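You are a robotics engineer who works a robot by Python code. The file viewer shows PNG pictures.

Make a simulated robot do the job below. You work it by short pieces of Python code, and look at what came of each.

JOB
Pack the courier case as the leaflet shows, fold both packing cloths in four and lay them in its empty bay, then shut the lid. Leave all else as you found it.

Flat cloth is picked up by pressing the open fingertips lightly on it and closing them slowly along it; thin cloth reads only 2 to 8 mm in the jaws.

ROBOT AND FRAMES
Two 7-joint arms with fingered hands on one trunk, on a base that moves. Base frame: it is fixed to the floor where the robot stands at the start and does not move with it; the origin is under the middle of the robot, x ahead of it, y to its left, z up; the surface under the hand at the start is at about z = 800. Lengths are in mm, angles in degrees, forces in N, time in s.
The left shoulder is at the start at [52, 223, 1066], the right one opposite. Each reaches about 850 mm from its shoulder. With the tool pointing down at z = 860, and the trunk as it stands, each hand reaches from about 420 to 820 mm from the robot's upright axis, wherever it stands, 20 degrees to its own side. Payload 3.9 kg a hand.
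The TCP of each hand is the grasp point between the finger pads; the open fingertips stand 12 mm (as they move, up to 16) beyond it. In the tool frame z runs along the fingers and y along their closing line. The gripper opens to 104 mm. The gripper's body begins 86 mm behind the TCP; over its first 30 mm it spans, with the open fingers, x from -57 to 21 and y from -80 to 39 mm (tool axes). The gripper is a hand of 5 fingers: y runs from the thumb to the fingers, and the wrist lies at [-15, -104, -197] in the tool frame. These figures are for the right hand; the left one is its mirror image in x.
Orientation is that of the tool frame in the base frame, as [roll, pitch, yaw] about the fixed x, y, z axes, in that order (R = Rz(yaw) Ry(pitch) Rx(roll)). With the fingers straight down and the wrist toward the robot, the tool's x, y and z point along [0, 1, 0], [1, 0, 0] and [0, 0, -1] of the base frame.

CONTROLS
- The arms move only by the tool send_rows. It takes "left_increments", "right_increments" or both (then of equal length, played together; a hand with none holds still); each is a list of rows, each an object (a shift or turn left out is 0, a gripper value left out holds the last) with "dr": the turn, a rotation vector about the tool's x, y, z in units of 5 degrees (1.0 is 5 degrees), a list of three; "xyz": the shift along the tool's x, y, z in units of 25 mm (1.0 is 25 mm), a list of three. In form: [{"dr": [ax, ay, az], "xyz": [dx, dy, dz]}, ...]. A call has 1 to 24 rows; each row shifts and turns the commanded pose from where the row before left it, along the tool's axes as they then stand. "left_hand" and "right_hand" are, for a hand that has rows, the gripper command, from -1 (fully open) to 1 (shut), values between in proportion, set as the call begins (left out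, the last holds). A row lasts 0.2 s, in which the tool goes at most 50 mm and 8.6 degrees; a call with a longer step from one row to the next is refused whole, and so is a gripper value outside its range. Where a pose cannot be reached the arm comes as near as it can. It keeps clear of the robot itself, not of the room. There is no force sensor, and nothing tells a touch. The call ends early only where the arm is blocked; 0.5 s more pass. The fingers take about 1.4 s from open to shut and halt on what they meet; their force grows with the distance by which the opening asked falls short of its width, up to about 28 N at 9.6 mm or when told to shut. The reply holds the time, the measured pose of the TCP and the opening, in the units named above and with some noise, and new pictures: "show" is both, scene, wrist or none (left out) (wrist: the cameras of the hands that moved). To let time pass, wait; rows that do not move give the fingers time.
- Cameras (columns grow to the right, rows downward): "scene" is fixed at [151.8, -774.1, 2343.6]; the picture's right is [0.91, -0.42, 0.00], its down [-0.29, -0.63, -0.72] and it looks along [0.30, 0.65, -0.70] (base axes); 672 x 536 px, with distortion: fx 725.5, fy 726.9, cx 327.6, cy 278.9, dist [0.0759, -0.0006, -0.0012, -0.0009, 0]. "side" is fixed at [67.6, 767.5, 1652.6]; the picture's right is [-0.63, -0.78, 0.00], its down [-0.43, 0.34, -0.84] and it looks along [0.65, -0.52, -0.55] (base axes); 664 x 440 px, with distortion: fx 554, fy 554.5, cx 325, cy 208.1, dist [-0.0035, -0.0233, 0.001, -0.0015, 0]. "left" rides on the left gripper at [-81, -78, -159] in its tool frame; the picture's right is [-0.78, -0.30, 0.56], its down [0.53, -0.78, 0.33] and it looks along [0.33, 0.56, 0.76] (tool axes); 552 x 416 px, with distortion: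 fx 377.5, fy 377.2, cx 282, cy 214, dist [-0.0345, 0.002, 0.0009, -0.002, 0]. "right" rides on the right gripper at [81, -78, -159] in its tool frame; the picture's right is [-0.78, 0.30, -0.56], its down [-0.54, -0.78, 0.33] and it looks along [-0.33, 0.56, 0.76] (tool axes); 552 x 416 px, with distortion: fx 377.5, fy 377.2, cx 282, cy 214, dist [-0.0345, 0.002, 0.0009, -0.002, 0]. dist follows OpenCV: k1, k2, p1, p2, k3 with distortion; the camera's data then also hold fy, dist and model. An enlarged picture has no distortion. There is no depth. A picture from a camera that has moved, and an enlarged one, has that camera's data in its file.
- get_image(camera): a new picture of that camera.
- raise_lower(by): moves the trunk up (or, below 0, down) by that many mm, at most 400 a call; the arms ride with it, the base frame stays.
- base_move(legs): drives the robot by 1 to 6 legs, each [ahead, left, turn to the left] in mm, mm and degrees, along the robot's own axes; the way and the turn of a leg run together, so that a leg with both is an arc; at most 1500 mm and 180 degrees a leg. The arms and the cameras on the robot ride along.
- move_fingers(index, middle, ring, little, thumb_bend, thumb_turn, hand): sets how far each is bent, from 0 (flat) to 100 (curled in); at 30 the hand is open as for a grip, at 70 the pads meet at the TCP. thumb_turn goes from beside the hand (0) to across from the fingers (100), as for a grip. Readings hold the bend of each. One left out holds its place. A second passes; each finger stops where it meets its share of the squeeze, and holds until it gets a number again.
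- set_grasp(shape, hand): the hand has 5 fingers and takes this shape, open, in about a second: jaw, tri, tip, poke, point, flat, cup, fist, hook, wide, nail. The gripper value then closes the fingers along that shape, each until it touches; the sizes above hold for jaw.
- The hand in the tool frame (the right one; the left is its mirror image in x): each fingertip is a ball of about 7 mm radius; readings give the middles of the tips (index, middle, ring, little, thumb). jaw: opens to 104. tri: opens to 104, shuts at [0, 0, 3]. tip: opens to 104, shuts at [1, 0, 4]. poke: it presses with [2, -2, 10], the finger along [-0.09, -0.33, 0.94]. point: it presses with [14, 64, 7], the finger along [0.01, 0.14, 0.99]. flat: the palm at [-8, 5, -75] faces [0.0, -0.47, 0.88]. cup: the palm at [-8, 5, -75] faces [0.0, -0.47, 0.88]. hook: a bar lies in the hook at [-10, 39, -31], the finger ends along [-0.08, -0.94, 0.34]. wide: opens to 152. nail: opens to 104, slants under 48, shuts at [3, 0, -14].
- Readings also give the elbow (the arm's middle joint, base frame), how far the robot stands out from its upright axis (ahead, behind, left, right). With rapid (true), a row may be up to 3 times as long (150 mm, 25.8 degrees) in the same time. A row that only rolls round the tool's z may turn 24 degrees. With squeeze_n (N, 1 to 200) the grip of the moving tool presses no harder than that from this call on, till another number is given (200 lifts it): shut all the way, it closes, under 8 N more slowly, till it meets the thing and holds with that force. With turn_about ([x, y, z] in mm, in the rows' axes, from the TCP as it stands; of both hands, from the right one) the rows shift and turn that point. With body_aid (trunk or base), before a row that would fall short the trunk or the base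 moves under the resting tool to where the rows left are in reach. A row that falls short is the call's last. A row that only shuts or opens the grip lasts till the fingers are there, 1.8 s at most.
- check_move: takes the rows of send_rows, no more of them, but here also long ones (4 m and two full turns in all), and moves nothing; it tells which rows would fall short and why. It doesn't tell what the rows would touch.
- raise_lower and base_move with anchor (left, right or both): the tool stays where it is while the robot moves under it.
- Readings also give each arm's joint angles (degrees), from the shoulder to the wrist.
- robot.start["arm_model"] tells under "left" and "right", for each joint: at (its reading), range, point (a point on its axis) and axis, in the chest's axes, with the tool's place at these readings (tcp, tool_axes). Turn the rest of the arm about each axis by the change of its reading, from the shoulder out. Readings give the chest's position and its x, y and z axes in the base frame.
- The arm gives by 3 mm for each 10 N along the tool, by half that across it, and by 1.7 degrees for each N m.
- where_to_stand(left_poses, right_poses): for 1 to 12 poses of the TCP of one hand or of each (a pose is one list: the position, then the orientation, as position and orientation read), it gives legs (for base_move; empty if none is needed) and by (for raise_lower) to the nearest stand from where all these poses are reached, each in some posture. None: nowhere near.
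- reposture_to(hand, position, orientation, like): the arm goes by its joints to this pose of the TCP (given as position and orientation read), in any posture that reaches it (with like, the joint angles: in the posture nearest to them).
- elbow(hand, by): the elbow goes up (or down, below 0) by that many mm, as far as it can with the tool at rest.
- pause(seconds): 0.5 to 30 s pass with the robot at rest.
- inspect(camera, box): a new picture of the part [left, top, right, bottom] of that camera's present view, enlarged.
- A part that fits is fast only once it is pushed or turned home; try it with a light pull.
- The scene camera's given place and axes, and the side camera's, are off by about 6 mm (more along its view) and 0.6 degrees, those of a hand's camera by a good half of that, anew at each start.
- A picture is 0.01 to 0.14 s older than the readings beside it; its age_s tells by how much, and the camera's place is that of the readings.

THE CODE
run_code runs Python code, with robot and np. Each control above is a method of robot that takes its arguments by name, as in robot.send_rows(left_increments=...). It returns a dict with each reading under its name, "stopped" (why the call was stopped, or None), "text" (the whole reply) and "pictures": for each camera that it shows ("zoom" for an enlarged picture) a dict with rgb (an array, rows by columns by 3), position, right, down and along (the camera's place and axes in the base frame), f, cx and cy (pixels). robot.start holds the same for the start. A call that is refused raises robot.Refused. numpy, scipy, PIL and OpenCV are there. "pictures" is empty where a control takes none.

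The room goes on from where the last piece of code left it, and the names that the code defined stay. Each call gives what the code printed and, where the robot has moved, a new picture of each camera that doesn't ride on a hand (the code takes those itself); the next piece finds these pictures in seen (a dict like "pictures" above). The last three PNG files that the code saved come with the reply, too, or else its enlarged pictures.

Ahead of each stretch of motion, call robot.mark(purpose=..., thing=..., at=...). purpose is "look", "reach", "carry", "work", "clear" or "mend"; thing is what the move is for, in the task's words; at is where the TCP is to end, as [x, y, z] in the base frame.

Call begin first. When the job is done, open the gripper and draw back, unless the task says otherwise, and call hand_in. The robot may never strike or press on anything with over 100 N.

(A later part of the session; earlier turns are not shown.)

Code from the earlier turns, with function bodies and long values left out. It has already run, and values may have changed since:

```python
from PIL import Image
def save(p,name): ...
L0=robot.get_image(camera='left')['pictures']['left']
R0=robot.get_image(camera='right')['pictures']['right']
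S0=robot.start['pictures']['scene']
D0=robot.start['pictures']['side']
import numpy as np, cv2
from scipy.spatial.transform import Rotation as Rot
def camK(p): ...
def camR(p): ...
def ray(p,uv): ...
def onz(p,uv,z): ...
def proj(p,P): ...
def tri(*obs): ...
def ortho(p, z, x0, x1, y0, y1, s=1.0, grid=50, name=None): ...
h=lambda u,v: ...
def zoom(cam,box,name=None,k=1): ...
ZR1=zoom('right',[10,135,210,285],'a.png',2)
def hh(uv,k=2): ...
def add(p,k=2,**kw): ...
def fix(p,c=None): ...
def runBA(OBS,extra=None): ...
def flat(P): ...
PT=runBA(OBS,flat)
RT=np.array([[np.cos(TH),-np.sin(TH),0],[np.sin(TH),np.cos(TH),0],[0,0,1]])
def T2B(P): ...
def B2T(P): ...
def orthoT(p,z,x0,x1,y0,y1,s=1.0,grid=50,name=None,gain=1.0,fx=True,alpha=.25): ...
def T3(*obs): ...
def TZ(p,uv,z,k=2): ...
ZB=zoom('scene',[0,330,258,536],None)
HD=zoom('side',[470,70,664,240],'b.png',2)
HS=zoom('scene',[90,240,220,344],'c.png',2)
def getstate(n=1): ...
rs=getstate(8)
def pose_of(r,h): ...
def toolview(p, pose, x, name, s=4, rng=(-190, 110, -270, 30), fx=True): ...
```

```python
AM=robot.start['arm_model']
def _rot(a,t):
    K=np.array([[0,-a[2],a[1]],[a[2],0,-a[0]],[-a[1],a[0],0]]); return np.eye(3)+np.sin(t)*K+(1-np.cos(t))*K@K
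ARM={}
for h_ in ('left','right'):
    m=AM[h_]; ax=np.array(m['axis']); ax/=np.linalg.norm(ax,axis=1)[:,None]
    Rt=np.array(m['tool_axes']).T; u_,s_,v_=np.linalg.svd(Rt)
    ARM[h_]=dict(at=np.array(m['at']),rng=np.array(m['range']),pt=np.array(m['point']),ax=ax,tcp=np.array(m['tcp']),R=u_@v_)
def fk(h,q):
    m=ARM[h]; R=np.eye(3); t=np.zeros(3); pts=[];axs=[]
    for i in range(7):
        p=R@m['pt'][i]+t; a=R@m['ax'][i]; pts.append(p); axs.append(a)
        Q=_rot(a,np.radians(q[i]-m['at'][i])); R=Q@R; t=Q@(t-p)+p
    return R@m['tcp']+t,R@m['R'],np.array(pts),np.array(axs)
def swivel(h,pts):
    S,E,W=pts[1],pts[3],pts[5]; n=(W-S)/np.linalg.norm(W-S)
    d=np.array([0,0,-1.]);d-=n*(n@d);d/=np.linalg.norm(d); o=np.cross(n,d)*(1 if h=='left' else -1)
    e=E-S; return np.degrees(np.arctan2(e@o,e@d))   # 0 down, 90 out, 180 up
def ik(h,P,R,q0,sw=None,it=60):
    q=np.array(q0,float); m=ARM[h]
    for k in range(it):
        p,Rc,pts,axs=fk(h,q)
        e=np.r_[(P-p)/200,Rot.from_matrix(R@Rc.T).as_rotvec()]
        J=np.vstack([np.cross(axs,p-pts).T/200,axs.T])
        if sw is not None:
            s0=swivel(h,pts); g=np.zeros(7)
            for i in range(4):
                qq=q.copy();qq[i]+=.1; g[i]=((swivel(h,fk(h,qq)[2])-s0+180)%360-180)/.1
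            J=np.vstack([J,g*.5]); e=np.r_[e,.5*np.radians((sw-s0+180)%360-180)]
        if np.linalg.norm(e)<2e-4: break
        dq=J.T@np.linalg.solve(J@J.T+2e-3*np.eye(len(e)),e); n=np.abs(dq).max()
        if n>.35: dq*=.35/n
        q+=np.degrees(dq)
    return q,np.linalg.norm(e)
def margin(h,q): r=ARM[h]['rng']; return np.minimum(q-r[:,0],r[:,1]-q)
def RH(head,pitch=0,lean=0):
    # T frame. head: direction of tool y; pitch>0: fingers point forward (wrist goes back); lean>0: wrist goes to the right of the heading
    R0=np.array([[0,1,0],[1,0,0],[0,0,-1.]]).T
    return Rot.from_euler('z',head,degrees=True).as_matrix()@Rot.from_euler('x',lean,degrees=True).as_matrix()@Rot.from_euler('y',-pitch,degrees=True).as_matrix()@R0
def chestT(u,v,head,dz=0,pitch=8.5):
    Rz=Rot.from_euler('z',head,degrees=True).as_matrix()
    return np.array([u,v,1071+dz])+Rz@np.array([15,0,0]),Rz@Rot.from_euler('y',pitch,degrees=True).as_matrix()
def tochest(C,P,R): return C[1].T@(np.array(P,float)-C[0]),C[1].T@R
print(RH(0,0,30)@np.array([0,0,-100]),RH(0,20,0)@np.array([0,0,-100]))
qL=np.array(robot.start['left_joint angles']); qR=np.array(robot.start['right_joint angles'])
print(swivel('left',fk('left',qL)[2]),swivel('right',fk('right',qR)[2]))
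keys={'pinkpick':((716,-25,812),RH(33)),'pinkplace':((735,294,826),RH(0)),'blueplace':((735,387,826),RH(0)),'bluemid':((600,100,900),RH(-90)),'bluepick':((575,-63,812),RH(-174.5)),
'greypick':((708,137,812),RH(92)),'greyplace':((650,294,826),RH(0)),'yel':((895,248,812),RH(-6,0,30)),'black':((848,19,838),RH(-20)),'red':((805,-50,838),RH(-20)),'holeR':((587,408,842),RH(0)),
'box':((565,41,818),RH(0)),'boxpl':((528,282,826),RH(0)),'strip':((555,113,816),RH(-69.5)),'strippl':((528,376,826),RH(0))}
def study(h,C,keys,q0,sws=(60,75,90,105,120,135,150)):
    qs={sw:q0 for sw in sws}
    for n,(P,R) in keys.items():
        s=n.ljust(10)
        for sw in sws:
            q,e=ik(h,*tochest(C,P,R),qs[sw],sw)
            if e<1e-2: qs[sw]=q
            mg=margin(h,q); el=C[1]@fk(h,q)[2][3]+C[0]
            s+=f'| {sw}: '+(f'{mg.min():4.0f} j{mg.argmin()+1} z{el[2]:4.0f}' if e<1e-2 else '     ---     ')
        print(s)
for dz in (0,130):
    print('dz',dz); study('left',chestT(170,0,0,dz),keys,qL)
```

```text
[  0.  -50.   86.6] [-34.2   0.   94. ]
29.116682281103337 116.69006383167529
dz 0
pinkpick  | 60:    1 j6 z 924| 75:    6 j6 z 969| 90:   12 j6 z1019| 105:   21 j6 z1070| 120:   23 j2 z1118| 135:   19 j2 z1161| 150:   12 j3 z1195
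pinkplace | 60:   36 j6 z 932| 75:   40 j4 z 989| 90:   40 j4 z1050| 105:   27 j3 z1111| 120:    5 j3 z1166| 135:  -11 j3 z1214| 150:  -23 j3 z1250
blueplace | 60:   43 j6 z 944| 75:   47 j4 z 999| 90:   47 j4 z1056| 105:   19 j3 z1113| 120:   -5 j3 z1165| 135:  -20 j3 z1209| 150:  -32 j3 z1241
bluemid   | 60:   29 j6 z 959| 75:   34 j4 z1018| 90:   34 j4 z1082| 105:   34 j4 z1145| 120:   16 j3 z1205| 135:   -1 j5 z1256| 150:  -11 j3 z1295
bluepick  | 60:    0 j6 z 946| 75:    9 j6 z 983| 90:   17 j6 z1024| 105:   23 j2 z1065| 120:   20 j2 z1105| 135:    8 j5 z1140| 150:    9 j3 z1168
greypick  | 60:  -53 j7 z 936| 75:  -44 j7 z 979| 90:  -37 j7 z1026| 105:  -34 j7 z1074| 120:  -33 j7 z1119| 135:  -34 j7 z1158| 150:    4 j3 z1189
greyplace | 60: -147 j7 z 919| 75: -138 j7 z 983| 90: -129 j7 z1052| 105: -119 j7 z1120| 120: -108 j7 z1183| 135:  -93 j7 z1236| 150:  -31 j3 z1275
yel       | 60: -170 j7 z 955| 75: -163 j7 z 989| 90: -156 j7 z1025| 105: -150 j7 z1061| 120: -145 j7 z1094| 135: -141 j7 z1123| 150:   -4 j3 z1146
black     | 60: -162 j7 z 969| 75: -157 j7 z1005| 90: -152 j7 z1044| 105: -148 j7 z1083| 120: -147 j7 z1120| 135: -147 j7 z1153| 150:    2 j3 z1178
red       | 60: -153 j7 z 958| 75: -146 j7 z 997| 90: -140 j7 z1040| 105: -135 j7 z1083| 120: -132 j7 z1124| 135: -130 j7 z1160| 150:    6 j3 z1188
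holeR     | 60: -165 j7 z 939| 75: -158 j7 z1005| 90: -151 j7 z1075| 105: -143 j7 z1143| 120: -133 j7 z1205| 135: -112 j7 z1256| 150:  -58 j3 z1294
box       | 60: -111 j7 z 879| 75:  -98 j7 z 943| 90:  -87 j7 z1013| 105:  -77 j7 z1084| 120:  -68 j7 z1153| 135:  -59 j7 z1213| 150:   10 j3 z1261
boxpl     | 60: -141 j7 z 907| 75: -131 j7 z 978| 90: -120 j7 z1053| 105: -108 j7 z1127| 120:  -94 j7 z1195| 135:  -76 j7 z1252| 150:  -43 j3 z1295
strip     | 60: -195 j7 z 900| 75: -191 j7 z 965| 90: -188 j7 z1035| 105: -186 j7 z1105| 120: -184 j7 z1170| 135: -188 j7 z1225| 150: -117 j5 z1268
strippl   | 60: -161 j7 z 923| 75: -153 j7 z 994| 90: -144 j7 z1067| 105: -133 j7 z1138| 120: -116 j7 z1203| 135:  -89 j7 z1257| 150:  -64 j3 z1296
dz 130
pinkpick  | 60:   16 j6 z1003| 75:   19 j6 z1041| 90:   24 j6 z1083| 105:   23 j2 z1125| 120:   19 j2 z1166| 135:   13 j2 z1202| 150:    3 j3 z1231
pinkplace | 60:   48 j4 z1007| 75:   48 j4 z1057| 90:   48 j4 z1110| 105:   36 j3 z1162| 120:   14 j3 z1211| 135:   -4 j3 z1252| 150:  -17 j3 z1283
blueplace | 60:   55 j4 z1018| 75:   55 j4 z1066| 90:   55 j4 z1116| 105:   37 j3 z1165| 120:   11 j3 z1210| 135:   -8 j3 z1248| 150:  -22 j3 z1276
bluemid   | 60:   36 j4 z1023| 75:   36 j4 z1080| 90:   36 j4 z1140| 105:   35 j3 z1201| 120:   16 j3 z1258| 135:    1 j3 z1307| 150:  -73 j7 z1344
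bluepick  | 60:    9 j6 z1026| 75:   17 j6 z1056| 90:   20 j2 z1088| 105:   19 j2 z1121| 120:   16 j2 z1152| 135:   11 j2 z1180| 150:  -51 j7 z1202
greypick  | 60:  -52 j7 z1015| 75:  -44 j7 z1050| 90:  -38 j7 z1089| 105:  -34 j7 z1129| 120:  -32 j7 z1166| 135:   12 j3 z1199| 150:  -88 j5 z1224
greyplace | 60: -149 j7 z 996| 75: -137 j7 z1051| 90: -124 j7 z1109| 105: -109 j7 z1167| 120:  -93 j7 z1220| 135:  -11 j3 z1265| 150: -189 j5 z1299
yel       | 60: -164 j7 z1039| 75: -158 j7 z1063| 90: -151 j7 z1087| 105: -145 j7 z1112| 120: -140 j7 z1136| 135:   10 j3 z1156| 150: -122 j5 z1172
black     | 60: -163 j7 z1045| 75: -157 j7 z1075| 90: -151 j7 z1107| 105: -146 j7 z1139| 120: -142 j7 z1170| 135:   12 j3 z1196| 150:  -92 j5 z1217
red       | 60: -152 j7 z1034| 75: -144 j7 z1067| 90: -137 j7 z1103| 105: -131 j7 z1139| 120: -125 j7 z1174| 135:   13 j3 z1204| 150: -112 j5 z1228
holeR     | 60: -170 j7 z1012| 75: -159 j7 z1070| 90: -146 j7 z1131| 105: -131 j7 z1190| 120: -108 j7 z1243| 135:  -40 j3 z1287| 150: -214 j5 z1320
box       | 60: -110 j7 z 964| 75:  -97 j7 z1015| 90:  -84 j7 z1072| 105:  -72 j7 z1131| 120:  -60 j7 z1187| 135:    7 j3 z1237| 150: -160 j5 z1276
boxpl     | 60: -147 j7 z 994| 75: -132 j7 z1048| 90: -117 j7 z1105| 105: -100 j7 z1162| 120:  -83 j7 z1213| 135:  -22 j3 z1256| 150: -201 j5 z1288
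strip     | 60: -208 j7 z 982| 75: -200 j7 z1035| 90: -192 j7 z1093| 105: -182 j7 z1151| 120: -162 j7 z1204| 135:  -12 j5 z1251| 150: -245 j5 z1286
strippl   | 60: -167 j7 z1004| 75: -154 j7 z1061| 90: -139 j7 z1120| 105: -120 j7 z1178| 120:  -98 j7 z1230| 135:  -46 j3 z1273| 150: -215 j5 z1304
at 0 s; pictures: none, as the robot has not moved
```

```python
R0m=np.array([[0,1,0],[1,0,0],[0,0,-1.]]).T
ST={'r':robot.start}; HEAD={'left':-12.,'right':-12.}
def upd(r):
    if 'left_position' in r: ST['r']=r
    return r
def cur(h):
    P,R=pose_of(ST['r'],h); P=B2T(P); R=RT.T@R
    a=Rot.from_matrix(R@R0m.T).as_euler('ZXY',degrees=True)
    hd=a[0]+360*np.round((HEAD[h]-a[0])/360)
    return np.r_[P,hd,-a[2],a[1]]
def W6(w): return np.array(w[:3],float),RH(*w[3:6])
def chest_now():
    r=ST['r']; A=np.array(r['chest axes']).T; u_,s_,v_=np.linalg.svd(A)
    return B2T(r['chest position']),RT.T@(u_@v_)
def mlen(d): return np.maximum(np.linalg.norm(d[...,:3],axis=-1),5.4*np.linalg.norm(d[...,3:6],axis=-1))
def dense(pts,blend):
    pts=[np.array(p,float) for p in pts]; out=[pts[0]]
    if np.isscalar(blend): blend=[blend]*len(pts)
    def line(a,b):
        n=max(2,int(mlen(b-a)/1.5)); return [a+(b-a)*t for t in np.linspace(0,1,n)[1:]]
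    for i in range(1,len(pts)-1):
        a,b,c=pts[i-1],pts[i],pts[i+1]; la,lc=mlen(b-a)+1e-9,mlen(c-b)+1e-9; r=blend[i-1]
        p=b+(a-b)*min(r/la,.5 if i>1 else .75); q=b+(c-b)*min(r/lc,.5 if i<len(pts)-2 else .75)
        out+=line(out[-1],p)
        out+=[(1-t)**2*p+2*t*(1-t)*b+t*t*q for t in np.linspace(0,1,40)[1:]]
    out+=line(out[-1],pts[-1]); return np.array(out)
def timing(D,vmax,v0,v1,acc):
    ds=mlen(np.diff(D,axis=0)); s=np.r_[0,np.cumsum(ds)]; sm=(s[1:]+s[:-1])/2
    v=np.minimum(vmax,np.minimum(np.sqrt(v0**2+2*acc*sm),np.sqrt(v1**2+2*acc*(s[-1]-sm))))
    return np.r_[0,np.cumsum(ds/v)]+np.arange(len(s))*1e-9
def sample(start,wps,vmax=44,blend=50,v0=14,v1=6,acc=9,n=None):
    D=dense([start]+list(wps),blend); t=timing(D,vmax,v0,v1,acc)
    n=n or max(1,int(np.ceil(t[-1]))); tt=np.linspace(0,t[-1],n+1)
    return np.array([np.interp(tt,t,D[:,k]) for k in range(6)]).T
def torows(S):
    rows=[]
    for a,b in zip(S[:-1],S[1:]):
        Pa,Ra=W6(a);Pb,Rb=W6(b)
        rows.append({'xyz':(Ra.T@(Pb-Pa)/25).tolist(),'dr':(Rot.from_matrix(Ra.T@Rb).as_rotvec(degrees=True)/5).tolist()})
    return rows
# room, T frame
def box(u0,u1,v0,v1,z0,z1): return (np.array([(u0+u1)/2,(v0+v1)/2,(z0+z1)/2]),np.eye(3),np.array([u1-u0,v1-v0,z1-z0])/2)
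def lidbox(ang,l0=3,l1=313,v0=239,v1=609):
    a=np.radians(ang); d=np.array([-np.cos(a),0,np.sin(a)]); n=np.array([np.sin(a),0,np.cos(a)])
    return (np.array([803,(v0+v1)/2,857])+d*(l0+l1)/2+n*2.5,np.c_[d,[0,1,0],n],np.array([(l1-l0)/2,(v1-v0)/2,2.5]))
ENV={'table':box(466,1066,-217,720,760,800),'beige':box(400,1066,-1500,-238,760,805),'wall':box(1066,1200,-1500,900,0,2500),'wallL':box(-900,1200,722,900,0,2500),
'shelf':box(854,1066,-243,217,1109,1130),'leaflet':(np.array([940,-12,1270.]),Rot.from_euler('y',26,degrees=True).as_matrix(),np.array([4,215,160.])),'cshelf':box(770,1066,-1500,-268,1135,1160),
'bench':box(-900,416,354,722,868,911),'trays':box(-900,270,385,722,911,960),'lid':lidbox(105),'tab':lidbox(105,313,338,384,462),
'cfront':box(490.5,495,238,610,800,855),'cback':box(793,797,238,610,800,855),'cright':box(491,797,237.5,241.5,800,855),'cleft':box(491,797,606,610,800,855),'cdiv':box(495,793,439.5,443,800,836),'foam':box(495,793,241,440,800,816)}
def sdf(B,P):
    q=np.abs((P-B[0])@B[1])-B[2]; return np.linalg.norm(np.maximum(q,0),axis=-1)+np.minimum(q.max(axis=-1),0)
def finger(base,tip,L,sgn,r0):
    base=np.array(base,float);tip=np.array(tip,float); d=tip-base; c=np.linalg.norm(d); b=np.sqrt(max(L*L-c*c,0))/2*.88
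    n=np.array([0,d[2],-d[1]])/np.hypot(d[1],d[2])*sgn
    return [np.r_[base+d*t+n*b*w,r] for t,w,r in ((0,0,r0),(.25,.5,r0),(.5,1,8.5),(.65,.9,8),(.82,.62,8),(1,0,7.2))]
def handspheres(h,yi=59,yt=-60,others='curl'):
    S=[];N=[]
    def a(n,l): S.extend(l); N.extend([n]*len(l))
    a('palm',[[x,y,z,r] for x in (9,-17,-43) for y,z,r in ((23,-80,15),(0,-96,16),(-25,-111,18))]+[[x,-50,-128,25] for x in (-3,-30)])
    a('wrist',[[-15,-75,-155,40],[-15,-104,-197,60]]); a('cam',[[86,-86,-171,27],[45,-85,-165,13]])
    a('index',finger([8,30,-70],[6,yi,3.5],79,1,9)); a('thumb',finger([0,-27,-88],[0,yt,2],96.5,-1,14))
    if others in('tri','jaw'): a('middle',finger([-10,35,-78],[-11,yi,4],94,1,9))
    if others=='jaw': a('ring',finger([-28,32,-76],[-28,yi,0],86,1,9)+finger([-45,25,-74],[-43,yi,-19],70,1,8))
    else: a('curled',[[x,y,z,9] for x in ((-28,-45) if others=='tri' else (-11,-28,-45)) for y,z in ((30,-45),(8,-40))])
    S=np.array(S,float)
    if h=='left': S[:,0]*=-1
    return S,N
def sim(h,S,C=None,q0=None,sw=None,hand=None,skip=(),verbose=True,thr=25):
    C=C or chest_now(); q=np.array(ST['r'][h+'_joint angles'] if q0 is None else q0,float)
    if sw is None: sw=swivel(h,fk(h,q)[2])
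    sws=np.linspace(sw[0],sw[1],len(S)) if np.ndim(sw) else np.full(len(S),sw)
    HS_,N=hand or handspheres(h); worst={}; mg=(999,); fails=[];Q=[]
    for i,w in enumerate(S):
        P,R=W6(w); q,e=ik(h,*tochest(C,P,R),q,sws[i]); Q.append(q)
        if e>5e-3: fails.append(i)
        m=margin(h,q); mg=min(mg,(round(float(m.min())),'j%d'%(m.argmin()+1),i))
        pts=fk(h,q)[2]@C[1].T+C[0]; Sh,E,Wr=pts[1],pts[3],pts[5]
        X=np.vstack([np.c_[HS_[:,:3]@R.T+P,HS_[:,3]],[np.r_[E+(Wr-E)*t,46] for t in (.2,.4,.6,.8)],[np.r_[E,68]],[np.r_[Sh+(E-Sh)*t,56] for t in (.3,.6)]]); NN=N+['fore']*4+['elbow']+['upper']*2
        for n,B in ENV.items():
            if n in skip: continue
            d=sdf(B,X[:,:3])-X[:,3]
            for j in np.where(d<thr)[0]:
                k=(n,NN[j]); worst[k]=min(worst.get(k,(999,)),(round(float(d[j]),1),i))
    if verbose: print(f'{h} n={len(S)-1} margin{mg} fails{fails} q_end',np.round(q).astype(int),{'/'.join(k):v for k,v in worst.items()})
    return np.array(Q)
C=chestT(190,0,0,170,5)
seq=[('topink',[(716,-25,900,33,0,0),(716,-25,812,33,0,0)]),('pinkpl',[(716,-25,900,33,0,0),(735,294,900,0,0,0),(735,294,826,0,0,0)]),
('toblue',[(735,294,900,0,0,0),(575,-63,900,-174,0,0),(575,-63,812,-174,0,0)]),('bluepl',[(575,-63,900,-174,0,0),(735,387,900,0,0,0),(735,387,826,0,0,0)]),
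('togrey',[(735,387,900,0,0,0),(708,137,900,92,0,0),(708,137,812,92,0,0)]),('greypl',[(708,137,900,92,0,0),(650,294,900,0,0,0),(650,294,826,0,0,0)]),
('toyel',[(650,294,900,0,0,0),(750,120,900,-6,0,30),(895,160,880,-6,0,30),(895,248,812,-6,0,30)]),('back',[(895,160,880,-6,0,30),(700,100,880,0,0,0),(528,376,900,0,0,0),(528,376,826,0,0,0)])]
for sw in (60,90):
    w=np.array([490,416,1132,0,0,0.]); q=qL.copy(); print('sw',sw)
    for n,wps in seq:
        S=sample(w,wps); print(n,end=' '); q=sim('left',S,C,q,sw,handspheres('left',50,-32),skip=('table','foam'))[-1]; w=S[-1]
```

```text
sw 60
topink left n=18 margin(-3, 'j4', 4) fails[] q_end [ 55   1 -78  74  13 -96 101] {}
pinkpl left n=14 margin(10, 'j6', 3) fails[] q_end [ 30  45 -37  96  30 -60  35] {'lid/index': (9.4, 12), 'cback/index': (-1.9, 13), 'cback/curled': (23.2, 14)}
toblue left n=27 margin(10, 'j6', 24) fails[] q_end [  59   -4  -74   58   84 -100 -114] {'lid/index': (9.4, 1), 'cback/index': (-1.9, 0), 'cback/curled': (23.2, 0)}
bluepl left n=27 margin(10, 'j6', 3) fails[] q_end [ 24  49 -25  89  41 -54  19] {'lid/index': (9.8, 26), 'cback/index': (-1.9, 26), 'cback/curled': (23.2, 27), 'cdiv/curled': (21.9, 27)}
togrey left n=17 margin(-11, 'j6', 13) fails[] q_end [  56   10  -69   69   27 -116  140] {'lid/index': (9.4, 1), 'cback/index': (-1.9, 0), 'cback/curled': (23.2, 0), 'cdiv/curled': (21.9, 0)}
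greypl left n=17 margin(-12, 'j6', 3) fails[] q_end [ 11  49 -24 113  25 -63  38] {'trays/elbow': (-5.6, 17)}
toyel left n=15 margin(19, 'j6', 7) fails[] q_end [ 59  15 -61  47   9 -57  28] {'trays/elbow': (-5.6, 0), 'lid/palm': (1.1, 15), 'lid/wrist': (9.6, 15)}
back left n=19 margin(10, 'j4', 14) fails[] q_end [-29  41  16 125  34 -56  15] {'lid/palm': (1.1, 0), 'lid/wrist': (9.6, 0), 'trays/elbow': (-0.7, 19), 'cright/index': (24.6, 12), 'cfront/thumb': (-6.2, 17), 'trays/fore': (19.7, 19)}
sw 90
topink left n=18 margin(-42, 'j1', 18) fails[] q_end [-108  179   77   74   37  -88  118] {}
pinkpl left n=14 margin(-55, 'j1', 14) fails[] q_end [-121  123   99   96   35  -47   59] {'lid/index': (9.4, 12), 'cback/index': (-1.9, 13), 'cback/curled': (23.2, 14)}
toblue left n=27 margin(-55, 'j1', 0) fails[] q_end [-107  183   80   58  110  -86 -116] {'lid/index': (9.4, 1), 'cback/index': (-1.9, 0), 'cback/curled': (23.2, 0)}
bluepl left n=27 margin(-63, 'j1', 27) fails[] q_end [-129  117  111   89   47  -39   40] {'lid/index': (9.8, 26), 'cback/index': (-1.9, 26), 'cback/curled': (23.2, 27), 'cdiv/curled': (21.9, 27)}
togrey left n=17 margin(-63, 'j1', 0) fails[] q_end [-107  168   82   69   57 -104  154] {'lid/index': (9.4, 1), 'cback/index': (-1.9, 0), 'cback/curled': (23.2, 0), 'cdiv/curled': (21.9, 0)}
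greypl left n=17 margin(-70, 'j1', 17) fails[] q_end [-136  114  109  113   25  -52   66] {}
toyel left n=15 margin(-70, 'j1', 0) fails[] q_end [-109  162   88   47   28  -53   42] {'lid/palm': (1.1, 15), 'lid/wrist': (9.6, 15)}
back left n=19 margin(-160, 'j1', 16) fails[] q_end [-217  114  187  125   25  -42   46] {'lid/palm': (1.1, 0), 'lid/wrist': (9.6, 0), 'cright/index': (24.6, 12), 'cfront/thumb': (-6.2, 17)}
at 0 s; pictures: none, as the robot has not moved
```

```python
def show(r):
    upd(r); s=f"t={r.get('time_s')} stopped={r.get('stopped')}"
    for h in ('left','right'):
        s+=f"\n {h}: {cur(h)} open {r[h+'_opening']} q {np.round(r[h+'_joint angles']).astype(int)} sw {swivel(h,fk(h,r[h+'_joint angles'])[2]):.0f} elbow {B2T(r[h+'_elbow'])}"
    print(s)
def mark(purpose,thing,at): robot.mark(purpose=purpose,thing=thing,at=[round(float(x),1) for x in T2B(at[:3])])
mark('reach','pink cast',(716,-25,812))
r=robot.raise_lower(by=170,anchor='both'); show(r)
print(r['chest position'],r['chest axes'],r['stands out'],r['trunk travel left (down, up)'])
```

```text
t=3.1 stopped=None
 left: [ 377.9  344.6 1131.9  -12.     0.    -0.1] open 103.7 q [ 73 112 -57 133  90 -64  27] sw 88 elbow [  24.8  541.1 1288. ]
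 right: [ 434.9  -35.2 1190.2  -11.9   -0.1   -0.2] open 103.2 q [ 118   10  -93  100 -100   87  -90] sw 109 elbow [ 239.9 -318.2 1395.3]
[-28.5, 1.9, 1245.5] [[1.0, 0.0, -0.0048], [0.0, 1.0, -0.0021], [0.0048, 0.0021, 1.0]] [508.0, 328.0, 607.0, 311.0] [-359.0, 33.0]
at 3 s; pictures: scene, side
```

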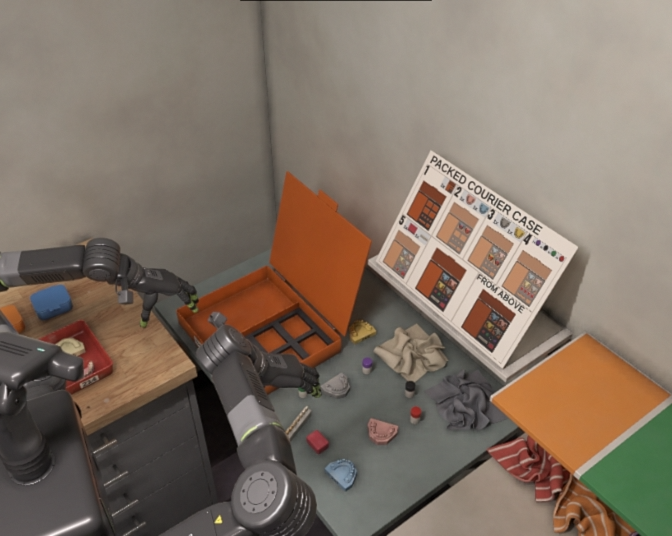

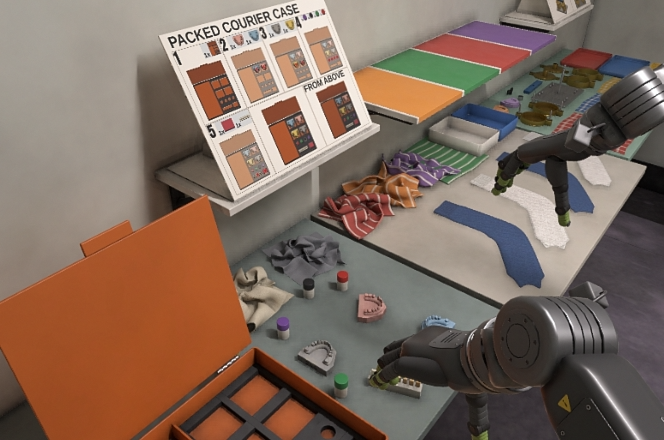

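```python
def chestT(u,v,head,z=1245.5,x=-25.3,pitch=0.27):
    Rz=Rot.from_euler('z',head,degrees=True).as_matrix()
    return np.array([u,v,z])+Rz@np.array([x,4,0]),Rz@Rot.from_euler('y',pitch,degrees=True).as_matrix()
q1=np.array([40,60,-40,115,50,-64,27.])
for U in (225,250):
  C=chestT(U,-5,0)
  for sw in (80,):
    w=np.array([U+300,416,1132,0,0,0.]); q=q1.copy(); print('U',U,'sw',sw)
    for n,wps in seq:
        S=sample(w,wps); print(n,end=' '); q=sim('left',S,C,q,sw,handspheres('left',50,-32),skip=('table','foam','cback','cdiv'),thr=15)[-1]; w=S[-1]
print(ST['r']['robot x, y, heading'])
Zc=zoom('scene',[60,370,268,536],None); Image.fromarray((255*(Zc['rgb']/255.)**0.55).astype(np.uint8)).save('a.png')
```

```text
U 225 sw 80
topink left n=17 margin(-22, 'j1', 0) fails[] q_end [ 63   1 -97  72  31 -89 113] {}
pinkpl left n=14 margin(19, 'j6', 3) fails[] q_end [ 41  53 -63  94  34 -51  49] {'lid/index': (9.4, 12)}
toblue left n=27 margin(19, 'j2', 27) fails[] q_end [  64   -4  -94   55  103  -89 -117] {'lid/index': (9.4, 1)}
bluepl left n=27 margin(19, 'j2', 0) fails[] q_end [ 33  58 -49  87  46 -44  30] {'lid/index': (9.8, 26)}
togrey left n=17 margin(0, 'j6', 13) fails[] q_end [  63   12  -90   67   49 -107  150] {'lid/index': (9.4, 1)}
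greypl left n=17 margin(-1, 'j6', 3) fails[] q_end [ 22  60 -49 111  25 -55  55] {}
toyel left n=15 margin(26, 'j4', 3) fails[] q_end [ 62  16 -82  42  22 -52  37] {'lid/palm': (1.1, 15), 'lid/wrist': (9.6, 15)}
back left n=19 margin(11, 'j4', 15) fails[] q_end [-36  55   8 123  30 -47  31] {'lid/palm': (1.1, 0), 'lid/wrist': (9.6, 0), 'cfront/thumb': (-6.2, 17)}
U 250 sw 80
topink left n=17 margin(-22, 'j1', 0) fails[] q_end [ 63   2 -98  78  31 -92 117] {}
pinkpl left n=14 margin(16, 'j6', 3) fails[] q_end [ 36  56 -59  99  31 -52  51] {'lid/index': (9.4, 12)}
toblue left n=27 margin(22, 'j2', 27) fails[] q_end [  64   -1  -95   63  103  -87 -112] {'lid/index': (9.4, 1)}
bluepl left n=27 margin(22, 'j2', 0) fails[] q_end [ 25  60 -43  92  43 -45  32] {'lid/index': (9.8, 26)}
togrey left n=17 margin(-2, 'j6', 13) fails[] q_end [  62   14  -91   74   50 -109  154] {'lid/index': (9.4, 1)}
greypl left n=17 margin(-2, 'j6', 3) fails[] q_end [ 15  61 -44 116  23 -55  55] {}
toyel left n=15 margin(21, 'j4', 3) fails[] q_end [ 60  21 -82  54  19 -57  41] {'lid/palm': (1.1, 15), 'lid/wrist': (9.6, 15)}
back left n=19 margin(8, 'j4', 14) fails[] q_end [-43  51  14 126  30 -47  27] {'lid/palm': (1.1, 0), 'lid/wrist': (9.6, 0), 'cfront/thumb': (-6.2, 17)}
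[-3.2, -2.4, -0.2]
at 3 s; pictures: a.png
```

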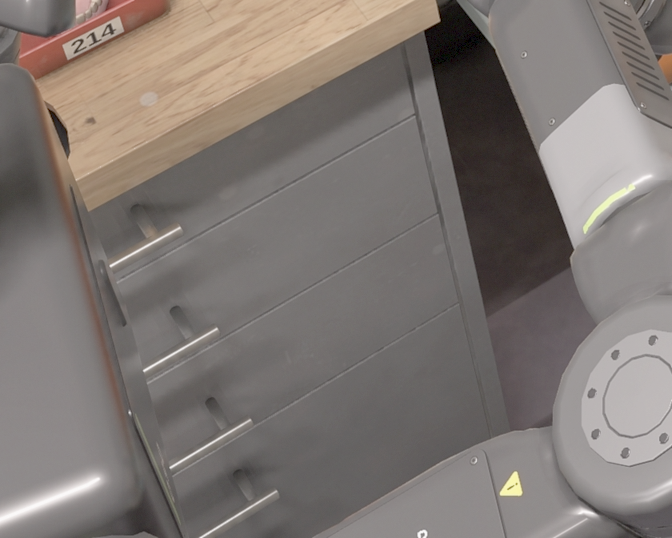

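```python
mark('reach','pink cast',(716,-25,812))
r=robot.base_move(legs=[[244,18,12.2]]); show(r); print(r['robot x, y, heading'],B2T(r['robot x, y, heading']),r['stands out']); print(chest_now())
print(r['text'][:300])
```

```text
t=5.5 stopped=None
 left: [ 542.4  409.  1130.8    0.2   -0.1   -0.1] open 103.7 q [ 73 112 -57 133  90 -64  27] sw 88 elbow [ 155.1  526.1 1285.9]
 right: [ 677.2   51.8 1189.7    0.2   -0.2   -0.1] open 103.2 q [ 118   10  -93  100 -100   87  -90] sw 109 elbow [ 549.2 -269.3 1395.9]
[240.5, 40.7, 12.2] [243.7 -10.2  12.2] [510.0, 328.0, 607.0, 311.0]
(array([ 216. ,   -5.3, 1244. ]), array([[ 1., -0.,  0.],
       [ 0.,  1.,  0.],
       [-0., -0.,  1.]]))
time_s: 5.5
left_position: [445.5, 512.8, 1130.8]
left_orientation: [-179.9, 0.1, 102.2]
left_opening: 103.7
left_shape: jaw
left_bend: [30.0, 30.0, 30.0, 30.0, 30.0, 97.0]
left_fingertips: [[-6.2, 58.2, 3.3], [11.7, 58.7, 3.8], [28.8, 59.4, 0.1], [43.5, 57.4, -18.2], [0.1, -59.5, 1.9]]
left_joint a
at 6 s; pictures: scene, side
```

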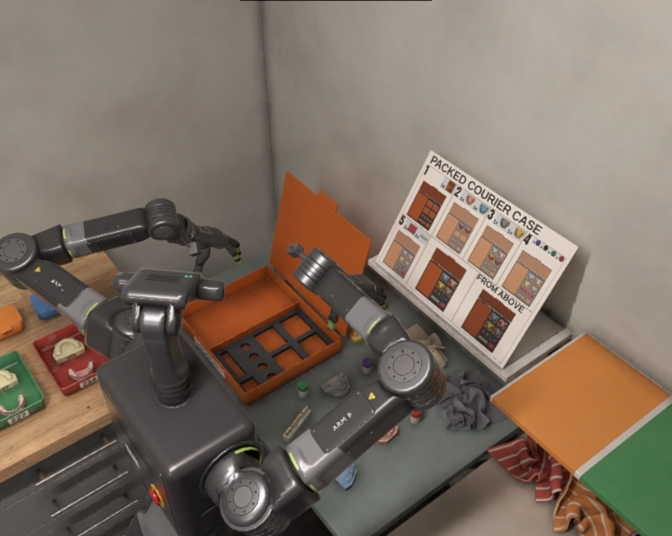

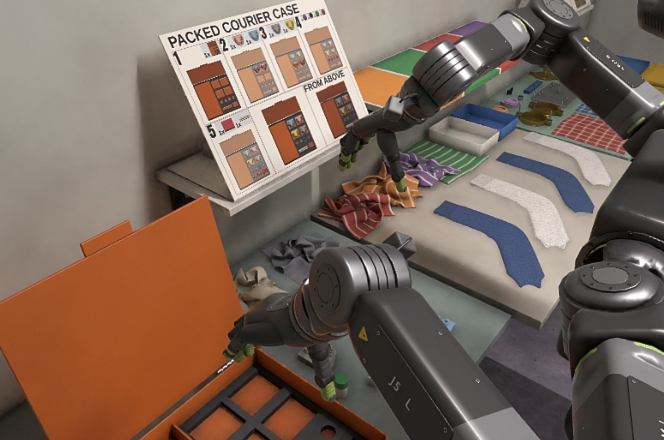

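```python
def img(cam):
    p=robot.get_image(camera=cam)['pictures'][cam]; p['cam']=cam; return p
def overlay(p,polys,name,k=2,gain=1.0,fx=True,pts=()):
    im=cv2.resize(p['rgb'],None,fx=k,fy=k,interpolation=cv2.INTER_CUBIC)
    if gain!=1: im=(255*(im/255.)**(1/gain)).astype(np.uint8)
    q=fix(p) if fx else p
    for P in polys:
        P=np.array(P,float); P=np.vstack([np.linspace(a,b,6) for a,b in zip(P,np.roll(P,-1,0))])
        uv=(proj(q,T2B(P))+.5)*k-.5
        if (np.abs(uv)<8000).all(): cv2.polylines(im,[np.round(uv*8).astype(np.int32)],True,(0,255,255),1,cv2.LINE_AA,3)
    for P in pts:
        uv=(proj(q,T2B(np.array(P,float)))+.5)*k-.5
        if (np.abs(uv)<8000).all(): cv2.drawMarker(im,tuple(np.round(uv).astype(int).tolist()),(255,0,255),cv2.MARKER_CROSS,10,1)
    Image.fromarray(im).save(name)
def rect(u0,u1,v0,v1,z): return [(u0,v0,z),(u1,v0,z),(u1,v1,z),(u0,v1,z)]
def circ(u,v,r,z): return [(u+r*np.cos(t),v+r*np.sin(t),z) for t in np.linspace(0,2*np.pi,16,endpoint=False)]
POCK=[rect(710,774.3,254.5,334,816),rect(710,774.3,347.7,427.2,816),rect(625.5,690,254.5,334,816),rect(625.5,690,347.7,427.2,816),rect(516.5,540,324.5,427.3,816),rect(508.5,547.5,254.5,309,816)]+[circ(587.3,v,13,816) for v in (275,319.2,363.5,407.7)]
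L1=img('left');R1=img('right')
PTS=[B2T(v) for v in PT.values()]
overlay(L1,POCK,'a.png',pts=PTS); overlay(R1,POCK,'b.png',pts=PTS,gain=1.3)
```

```text
at 6 s; pictures: a.png, b.png
```

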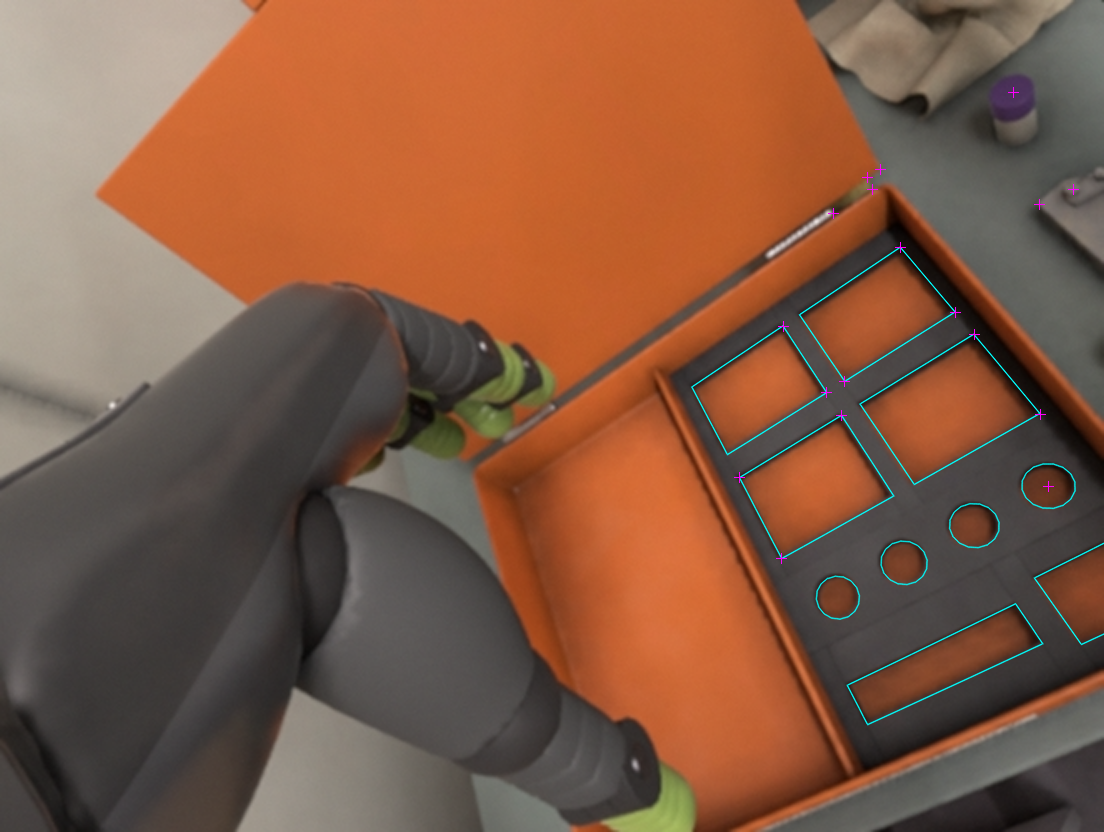

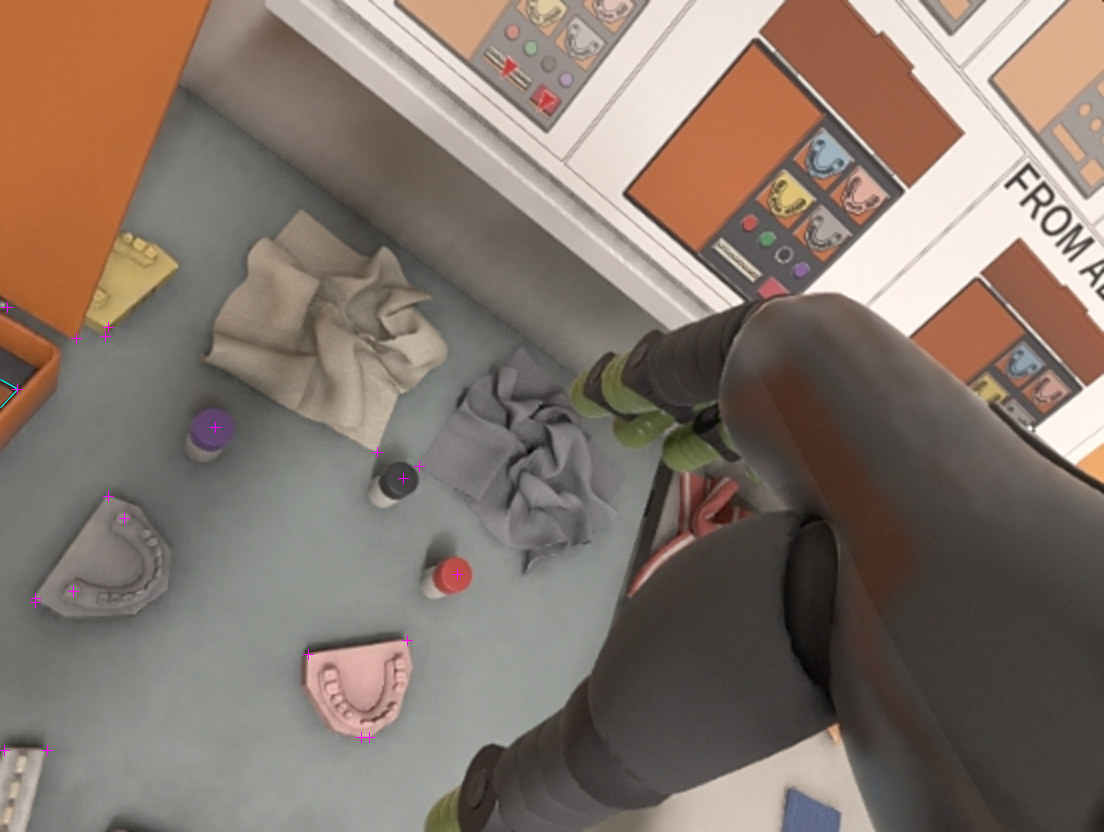

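```python
def tipsT(h,r=None):
    r=r or ST['r']; P,R=pose_of(r,h); return B2T(np.array(r[h+'_fingertips'])@R.T+P)
def ballpolys(p,h,r=7.):
    q=fix(p); out=[]
    for c in tipsT(h):
        n=c-B2T(q['position']); n/=np.linalg.norm(n); a=np.cross(n,[.3,.2,1]);a/=np.linalg.norm(a);b=np.cross(n,a)
        out.append([c+r*(a*np.cos(t)+b*np.sin(t)) for t in np.linspace(0,2*np.pi,16,endpoint=False)])
    return out
def zoomat(cam,P,size,name=None,k=1):
    base={'scene':S0,'side':D0}.get(cam) or img(cam)
    uv=proj(fix(base),T2B(np.array(P,float))); Hh,Ww=base['rgb'].shape[:2]; w=size; hgt=size*Hh/Ww
    l=int(np.clip(uv[0]-w/2,0,Ww-w)); t=int(np.clip(uv[1]-hgt/2,0,Hh-hgt))
    return zoom(cam,[l,t,int(l+w),int(t+hgt)],name,k)
z=zoom('left',[170,150,400,416]); overlay(z,ballpolys(z,'left'),'a.png')
z=zoomat('scene',(542,409,1131),90); overlay(z,ballpolys(z,'left'),'b.png',k=1)
z=zoomat('side',(542,409,1131),170); overlay(z,ballpolys(z,'left'),'c.png',k=2)
for nm,zz,pts in (('blue',ZR1,[(697,722),(965,779),(983,708),(946,590),(880,542),(790,549),(704,648)]),('pink',ZR1,[(742,95),(972,79),(997,133),(982,235),(922,272),(838,252),(756,160)])):
    P=np.array([TZ(zz,p,814) for p in pts]); m=(P[0]+P[1])/2; e=(P[1]-P[0])[:2];e/=np.linalg.norm(e); n=np.array([-e[1],e[0]]); 
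    print(nm,m,np.degrees(np.arctan2(n[1],n[0]))); print(np.c_[(P-m)[:,:2]@e,(P-m)[:,:2]@n].T)
```

```text
blue [538.8 -64.3 814. ] 5.331088409934401
[[-35.7  35.7  37.4  21.2   0.7 -22.5 -38.2]
 [  0.    0.   20.5  51.2  60.   51.4  19.3]]
pink [733.1 -14.7 814. ] 33.50247430151811
[[-35.9  35.9  38.1  22.2  -0.  -22.8 -37.8]
 [ -0.    0.  -18.7 -51.2 -60.3 -51.  -20.4]]
at 6 s; pictures: a.png, b.png, c.png
```

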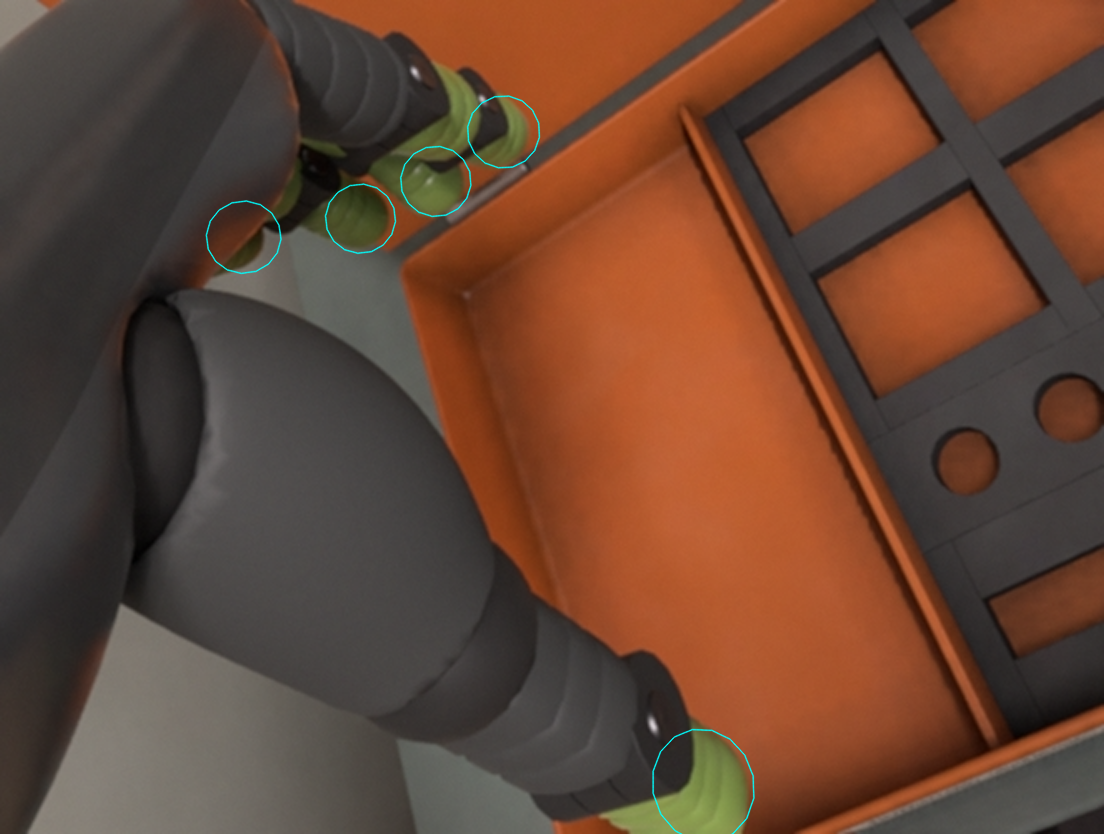

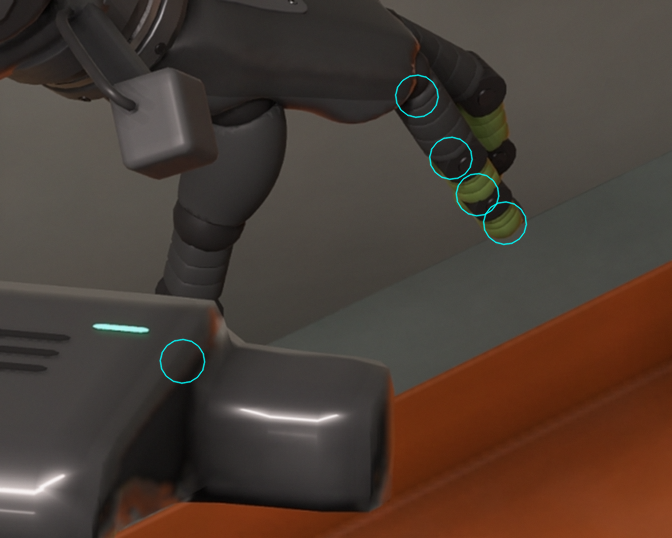

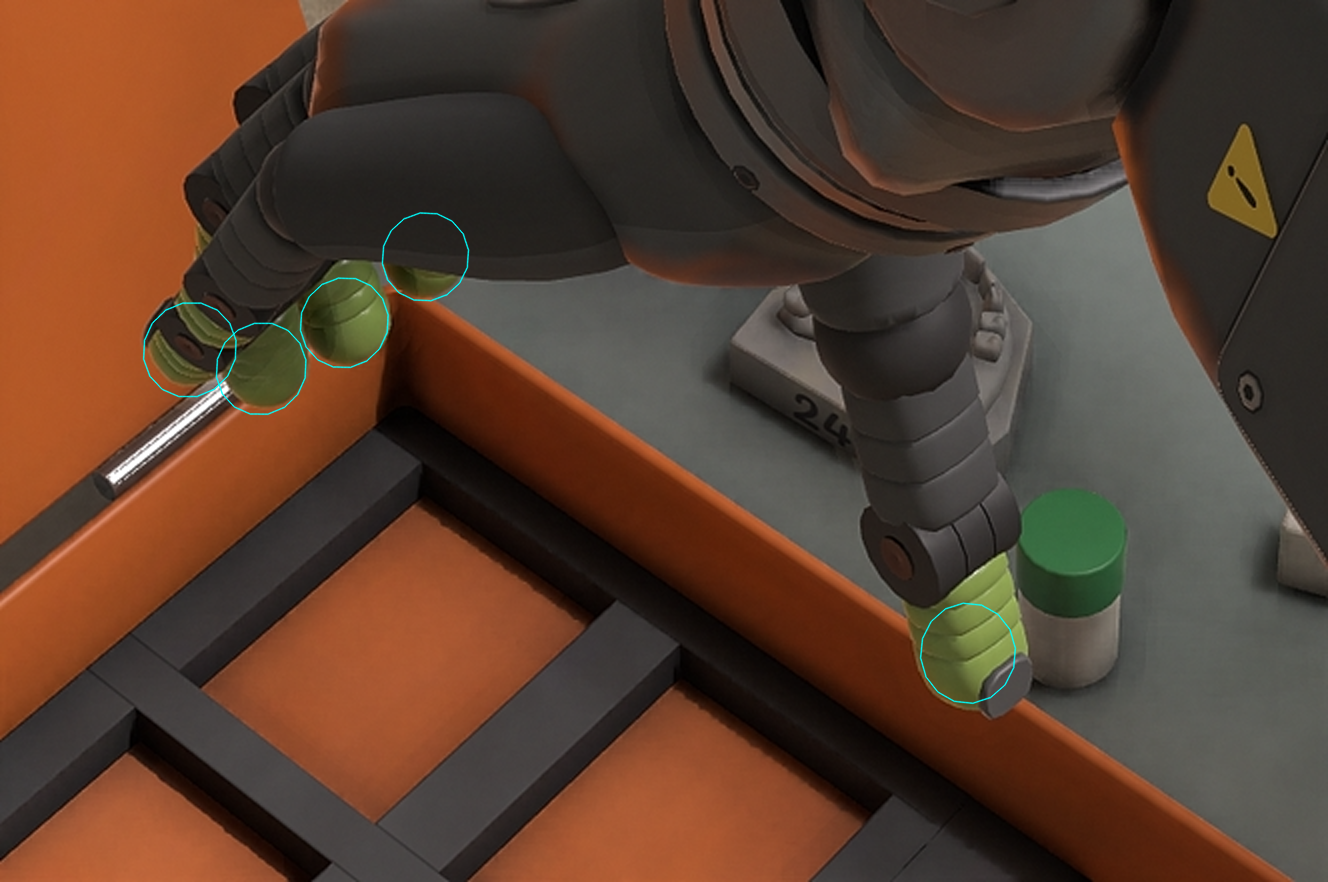

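```python
HEAD.update(left=0.,right=0.)
def rot2(a): a=np.radians(a); return np.array([[np.cos(a),-np.sin(a),0],[np.sin(a),np.cos(a),0],[0,0,1]])
def go(left=None,right=None,gl=None,gr=None,sq=None,dry=False,check=True,hand=None,skip=(),thr=15,**kw):
    W={h:w for h,w in (('left',left),('right',right)) if w is not None}
    n=max(len(sample(cur(h),w,**kw))-1 for h,w in W.items())
    S={h:sample(cur(h),w,n=n,**kw) for h,w in W.items()}
    return play(S,gl,gr,sq,dry,check,hand,skip,thr)
def play(S,gl=None,gr=None,sq=None,dry=False,check=True,hand=None,skip=(),thr=15):
    rows={h:torows(s) for h,s in S.items()}; n=len(next(iter(rows.values())))
    for h in rows:
        for w in rows[h]:
            assert np.linalg.norm(w['xyz'])<=1.99 and np.linalg.norm(w['dr'])<=1.715,(h,w)
    if dry:
        for h in S: sim(h,S[h],hand=(hand or {}).get(h),skip=skip,thr=thr)
        m=int(np.ceil(n/24)); SS={h:np.vstack([s[:-1:m],s[-1:]]) for h,s in S.items()}
        print(robot.check_move(**{h+'_increments':torows(s) for h,s in SS.items()})['text'][:600]); return
    k=int(np.ceil(n/24)); cut=np.round(np.linspace(0,n,k+1)).astype(int)
    for a,b in zip(cut[:-1],cut[1:]):
        args={h+'_increments':rows[h][a:b] for h in rows}
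        if a==0:
            if gl is not None: args['left_hand']=float(gl)
            if gr is not None: args['right_hand']=float(gr)
            if sq is not None: args['squeeze_n']=sq
        r=robot.send_rows(**args); upd(r)
        for h in S: HEAD[h]=S[h][b][3]
        if r['stopped']: break
    s=f"t={r['time_s']} rows={n} stopped={r['stopped']}"
    for h in S:
        s+=f"\n {h}: {cur(h)} err {cur(h)-S[h][-1]} open {r[h+'_opening']} q {np.round(r[h+'_joint angles']).astype(int)} sw {swivel(h,fk(h,r[h+'_joint angles'])[2]):.0f} elbow {B2T(r[h+'_elbow'])}"
    print(s)
    if r['stopped']: print(r['text'][:500]); raise RuntimeError('stopped')
    return r
def gval(o): return 1-2*o/104.
mark('reach','pink cast',(716,-25,813))
r=robot.set_grasp(shape='tip',hand='left'); upd(r); print(r['left_fingertips'],r['left_bend'],r['left_opening'])
# cast frames: middle of the back edge, direction of the back's normal
CAST={'pink':(np.array([733.1,-14.7]),33.5),'blue':(np.array([538.8,-64.3]),-174.7),'grey':(np.array([708.35,174.05]),91.7)}
go(left=[(640,180,1000,20,0,0),(704,-34,900,29,0,0),(704,-34,862,29,0,0)],right=[(620,-220,1130,10,0,0),(560,-420,1000,20,0,0)],dry=True,blend=80)
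```

```text
[[-0.5, 57.3, 2.1], [8.7, -2.9, -43.4], [25.2, -6.8, -52.4], [37.4, -8.6, -55.1], [0.1, -59.5, 1.9]] [31.0, 90.0, 93.0, 92.0, 30.0, 97.0] 98.8
left n=16 margin(2, 'j4', 4) fails[] q_end [  72    4 -102   85   39  -93  118] {}
right n=16 margin(-102, 'j3', 16) fails[] q_end [ 230   71 -249  126  -90   32 -180] {}
right hand would fall short: row 15 (row 15: joint 7 at its end (1 is at the shoulder); short by 16.0 mm and 1.0 degrees; another posture of the arm reaches the last pose; with body_aid the robot looks for a place from which the rows are in reach)
left fingertips at the last pose, as now bent (base frame): [[741.0, 151.0, 860.0], [689.0, 117.0, 905.0], [675.0, 127.0, 914.0], [666.0, 135.0, 917.0], [652.0, 74.0, 860.0]]
right fingertips at the last pose, as now bent (base frame): [[682.0, -259.0, 997.0], [692.0, -273.0, 996.0], [701.0, -287.0, 1000.0], [707.0, -301.0, 1019.0], [586.0, -326.0, 9
at 6 s; pictures: scene, side
```

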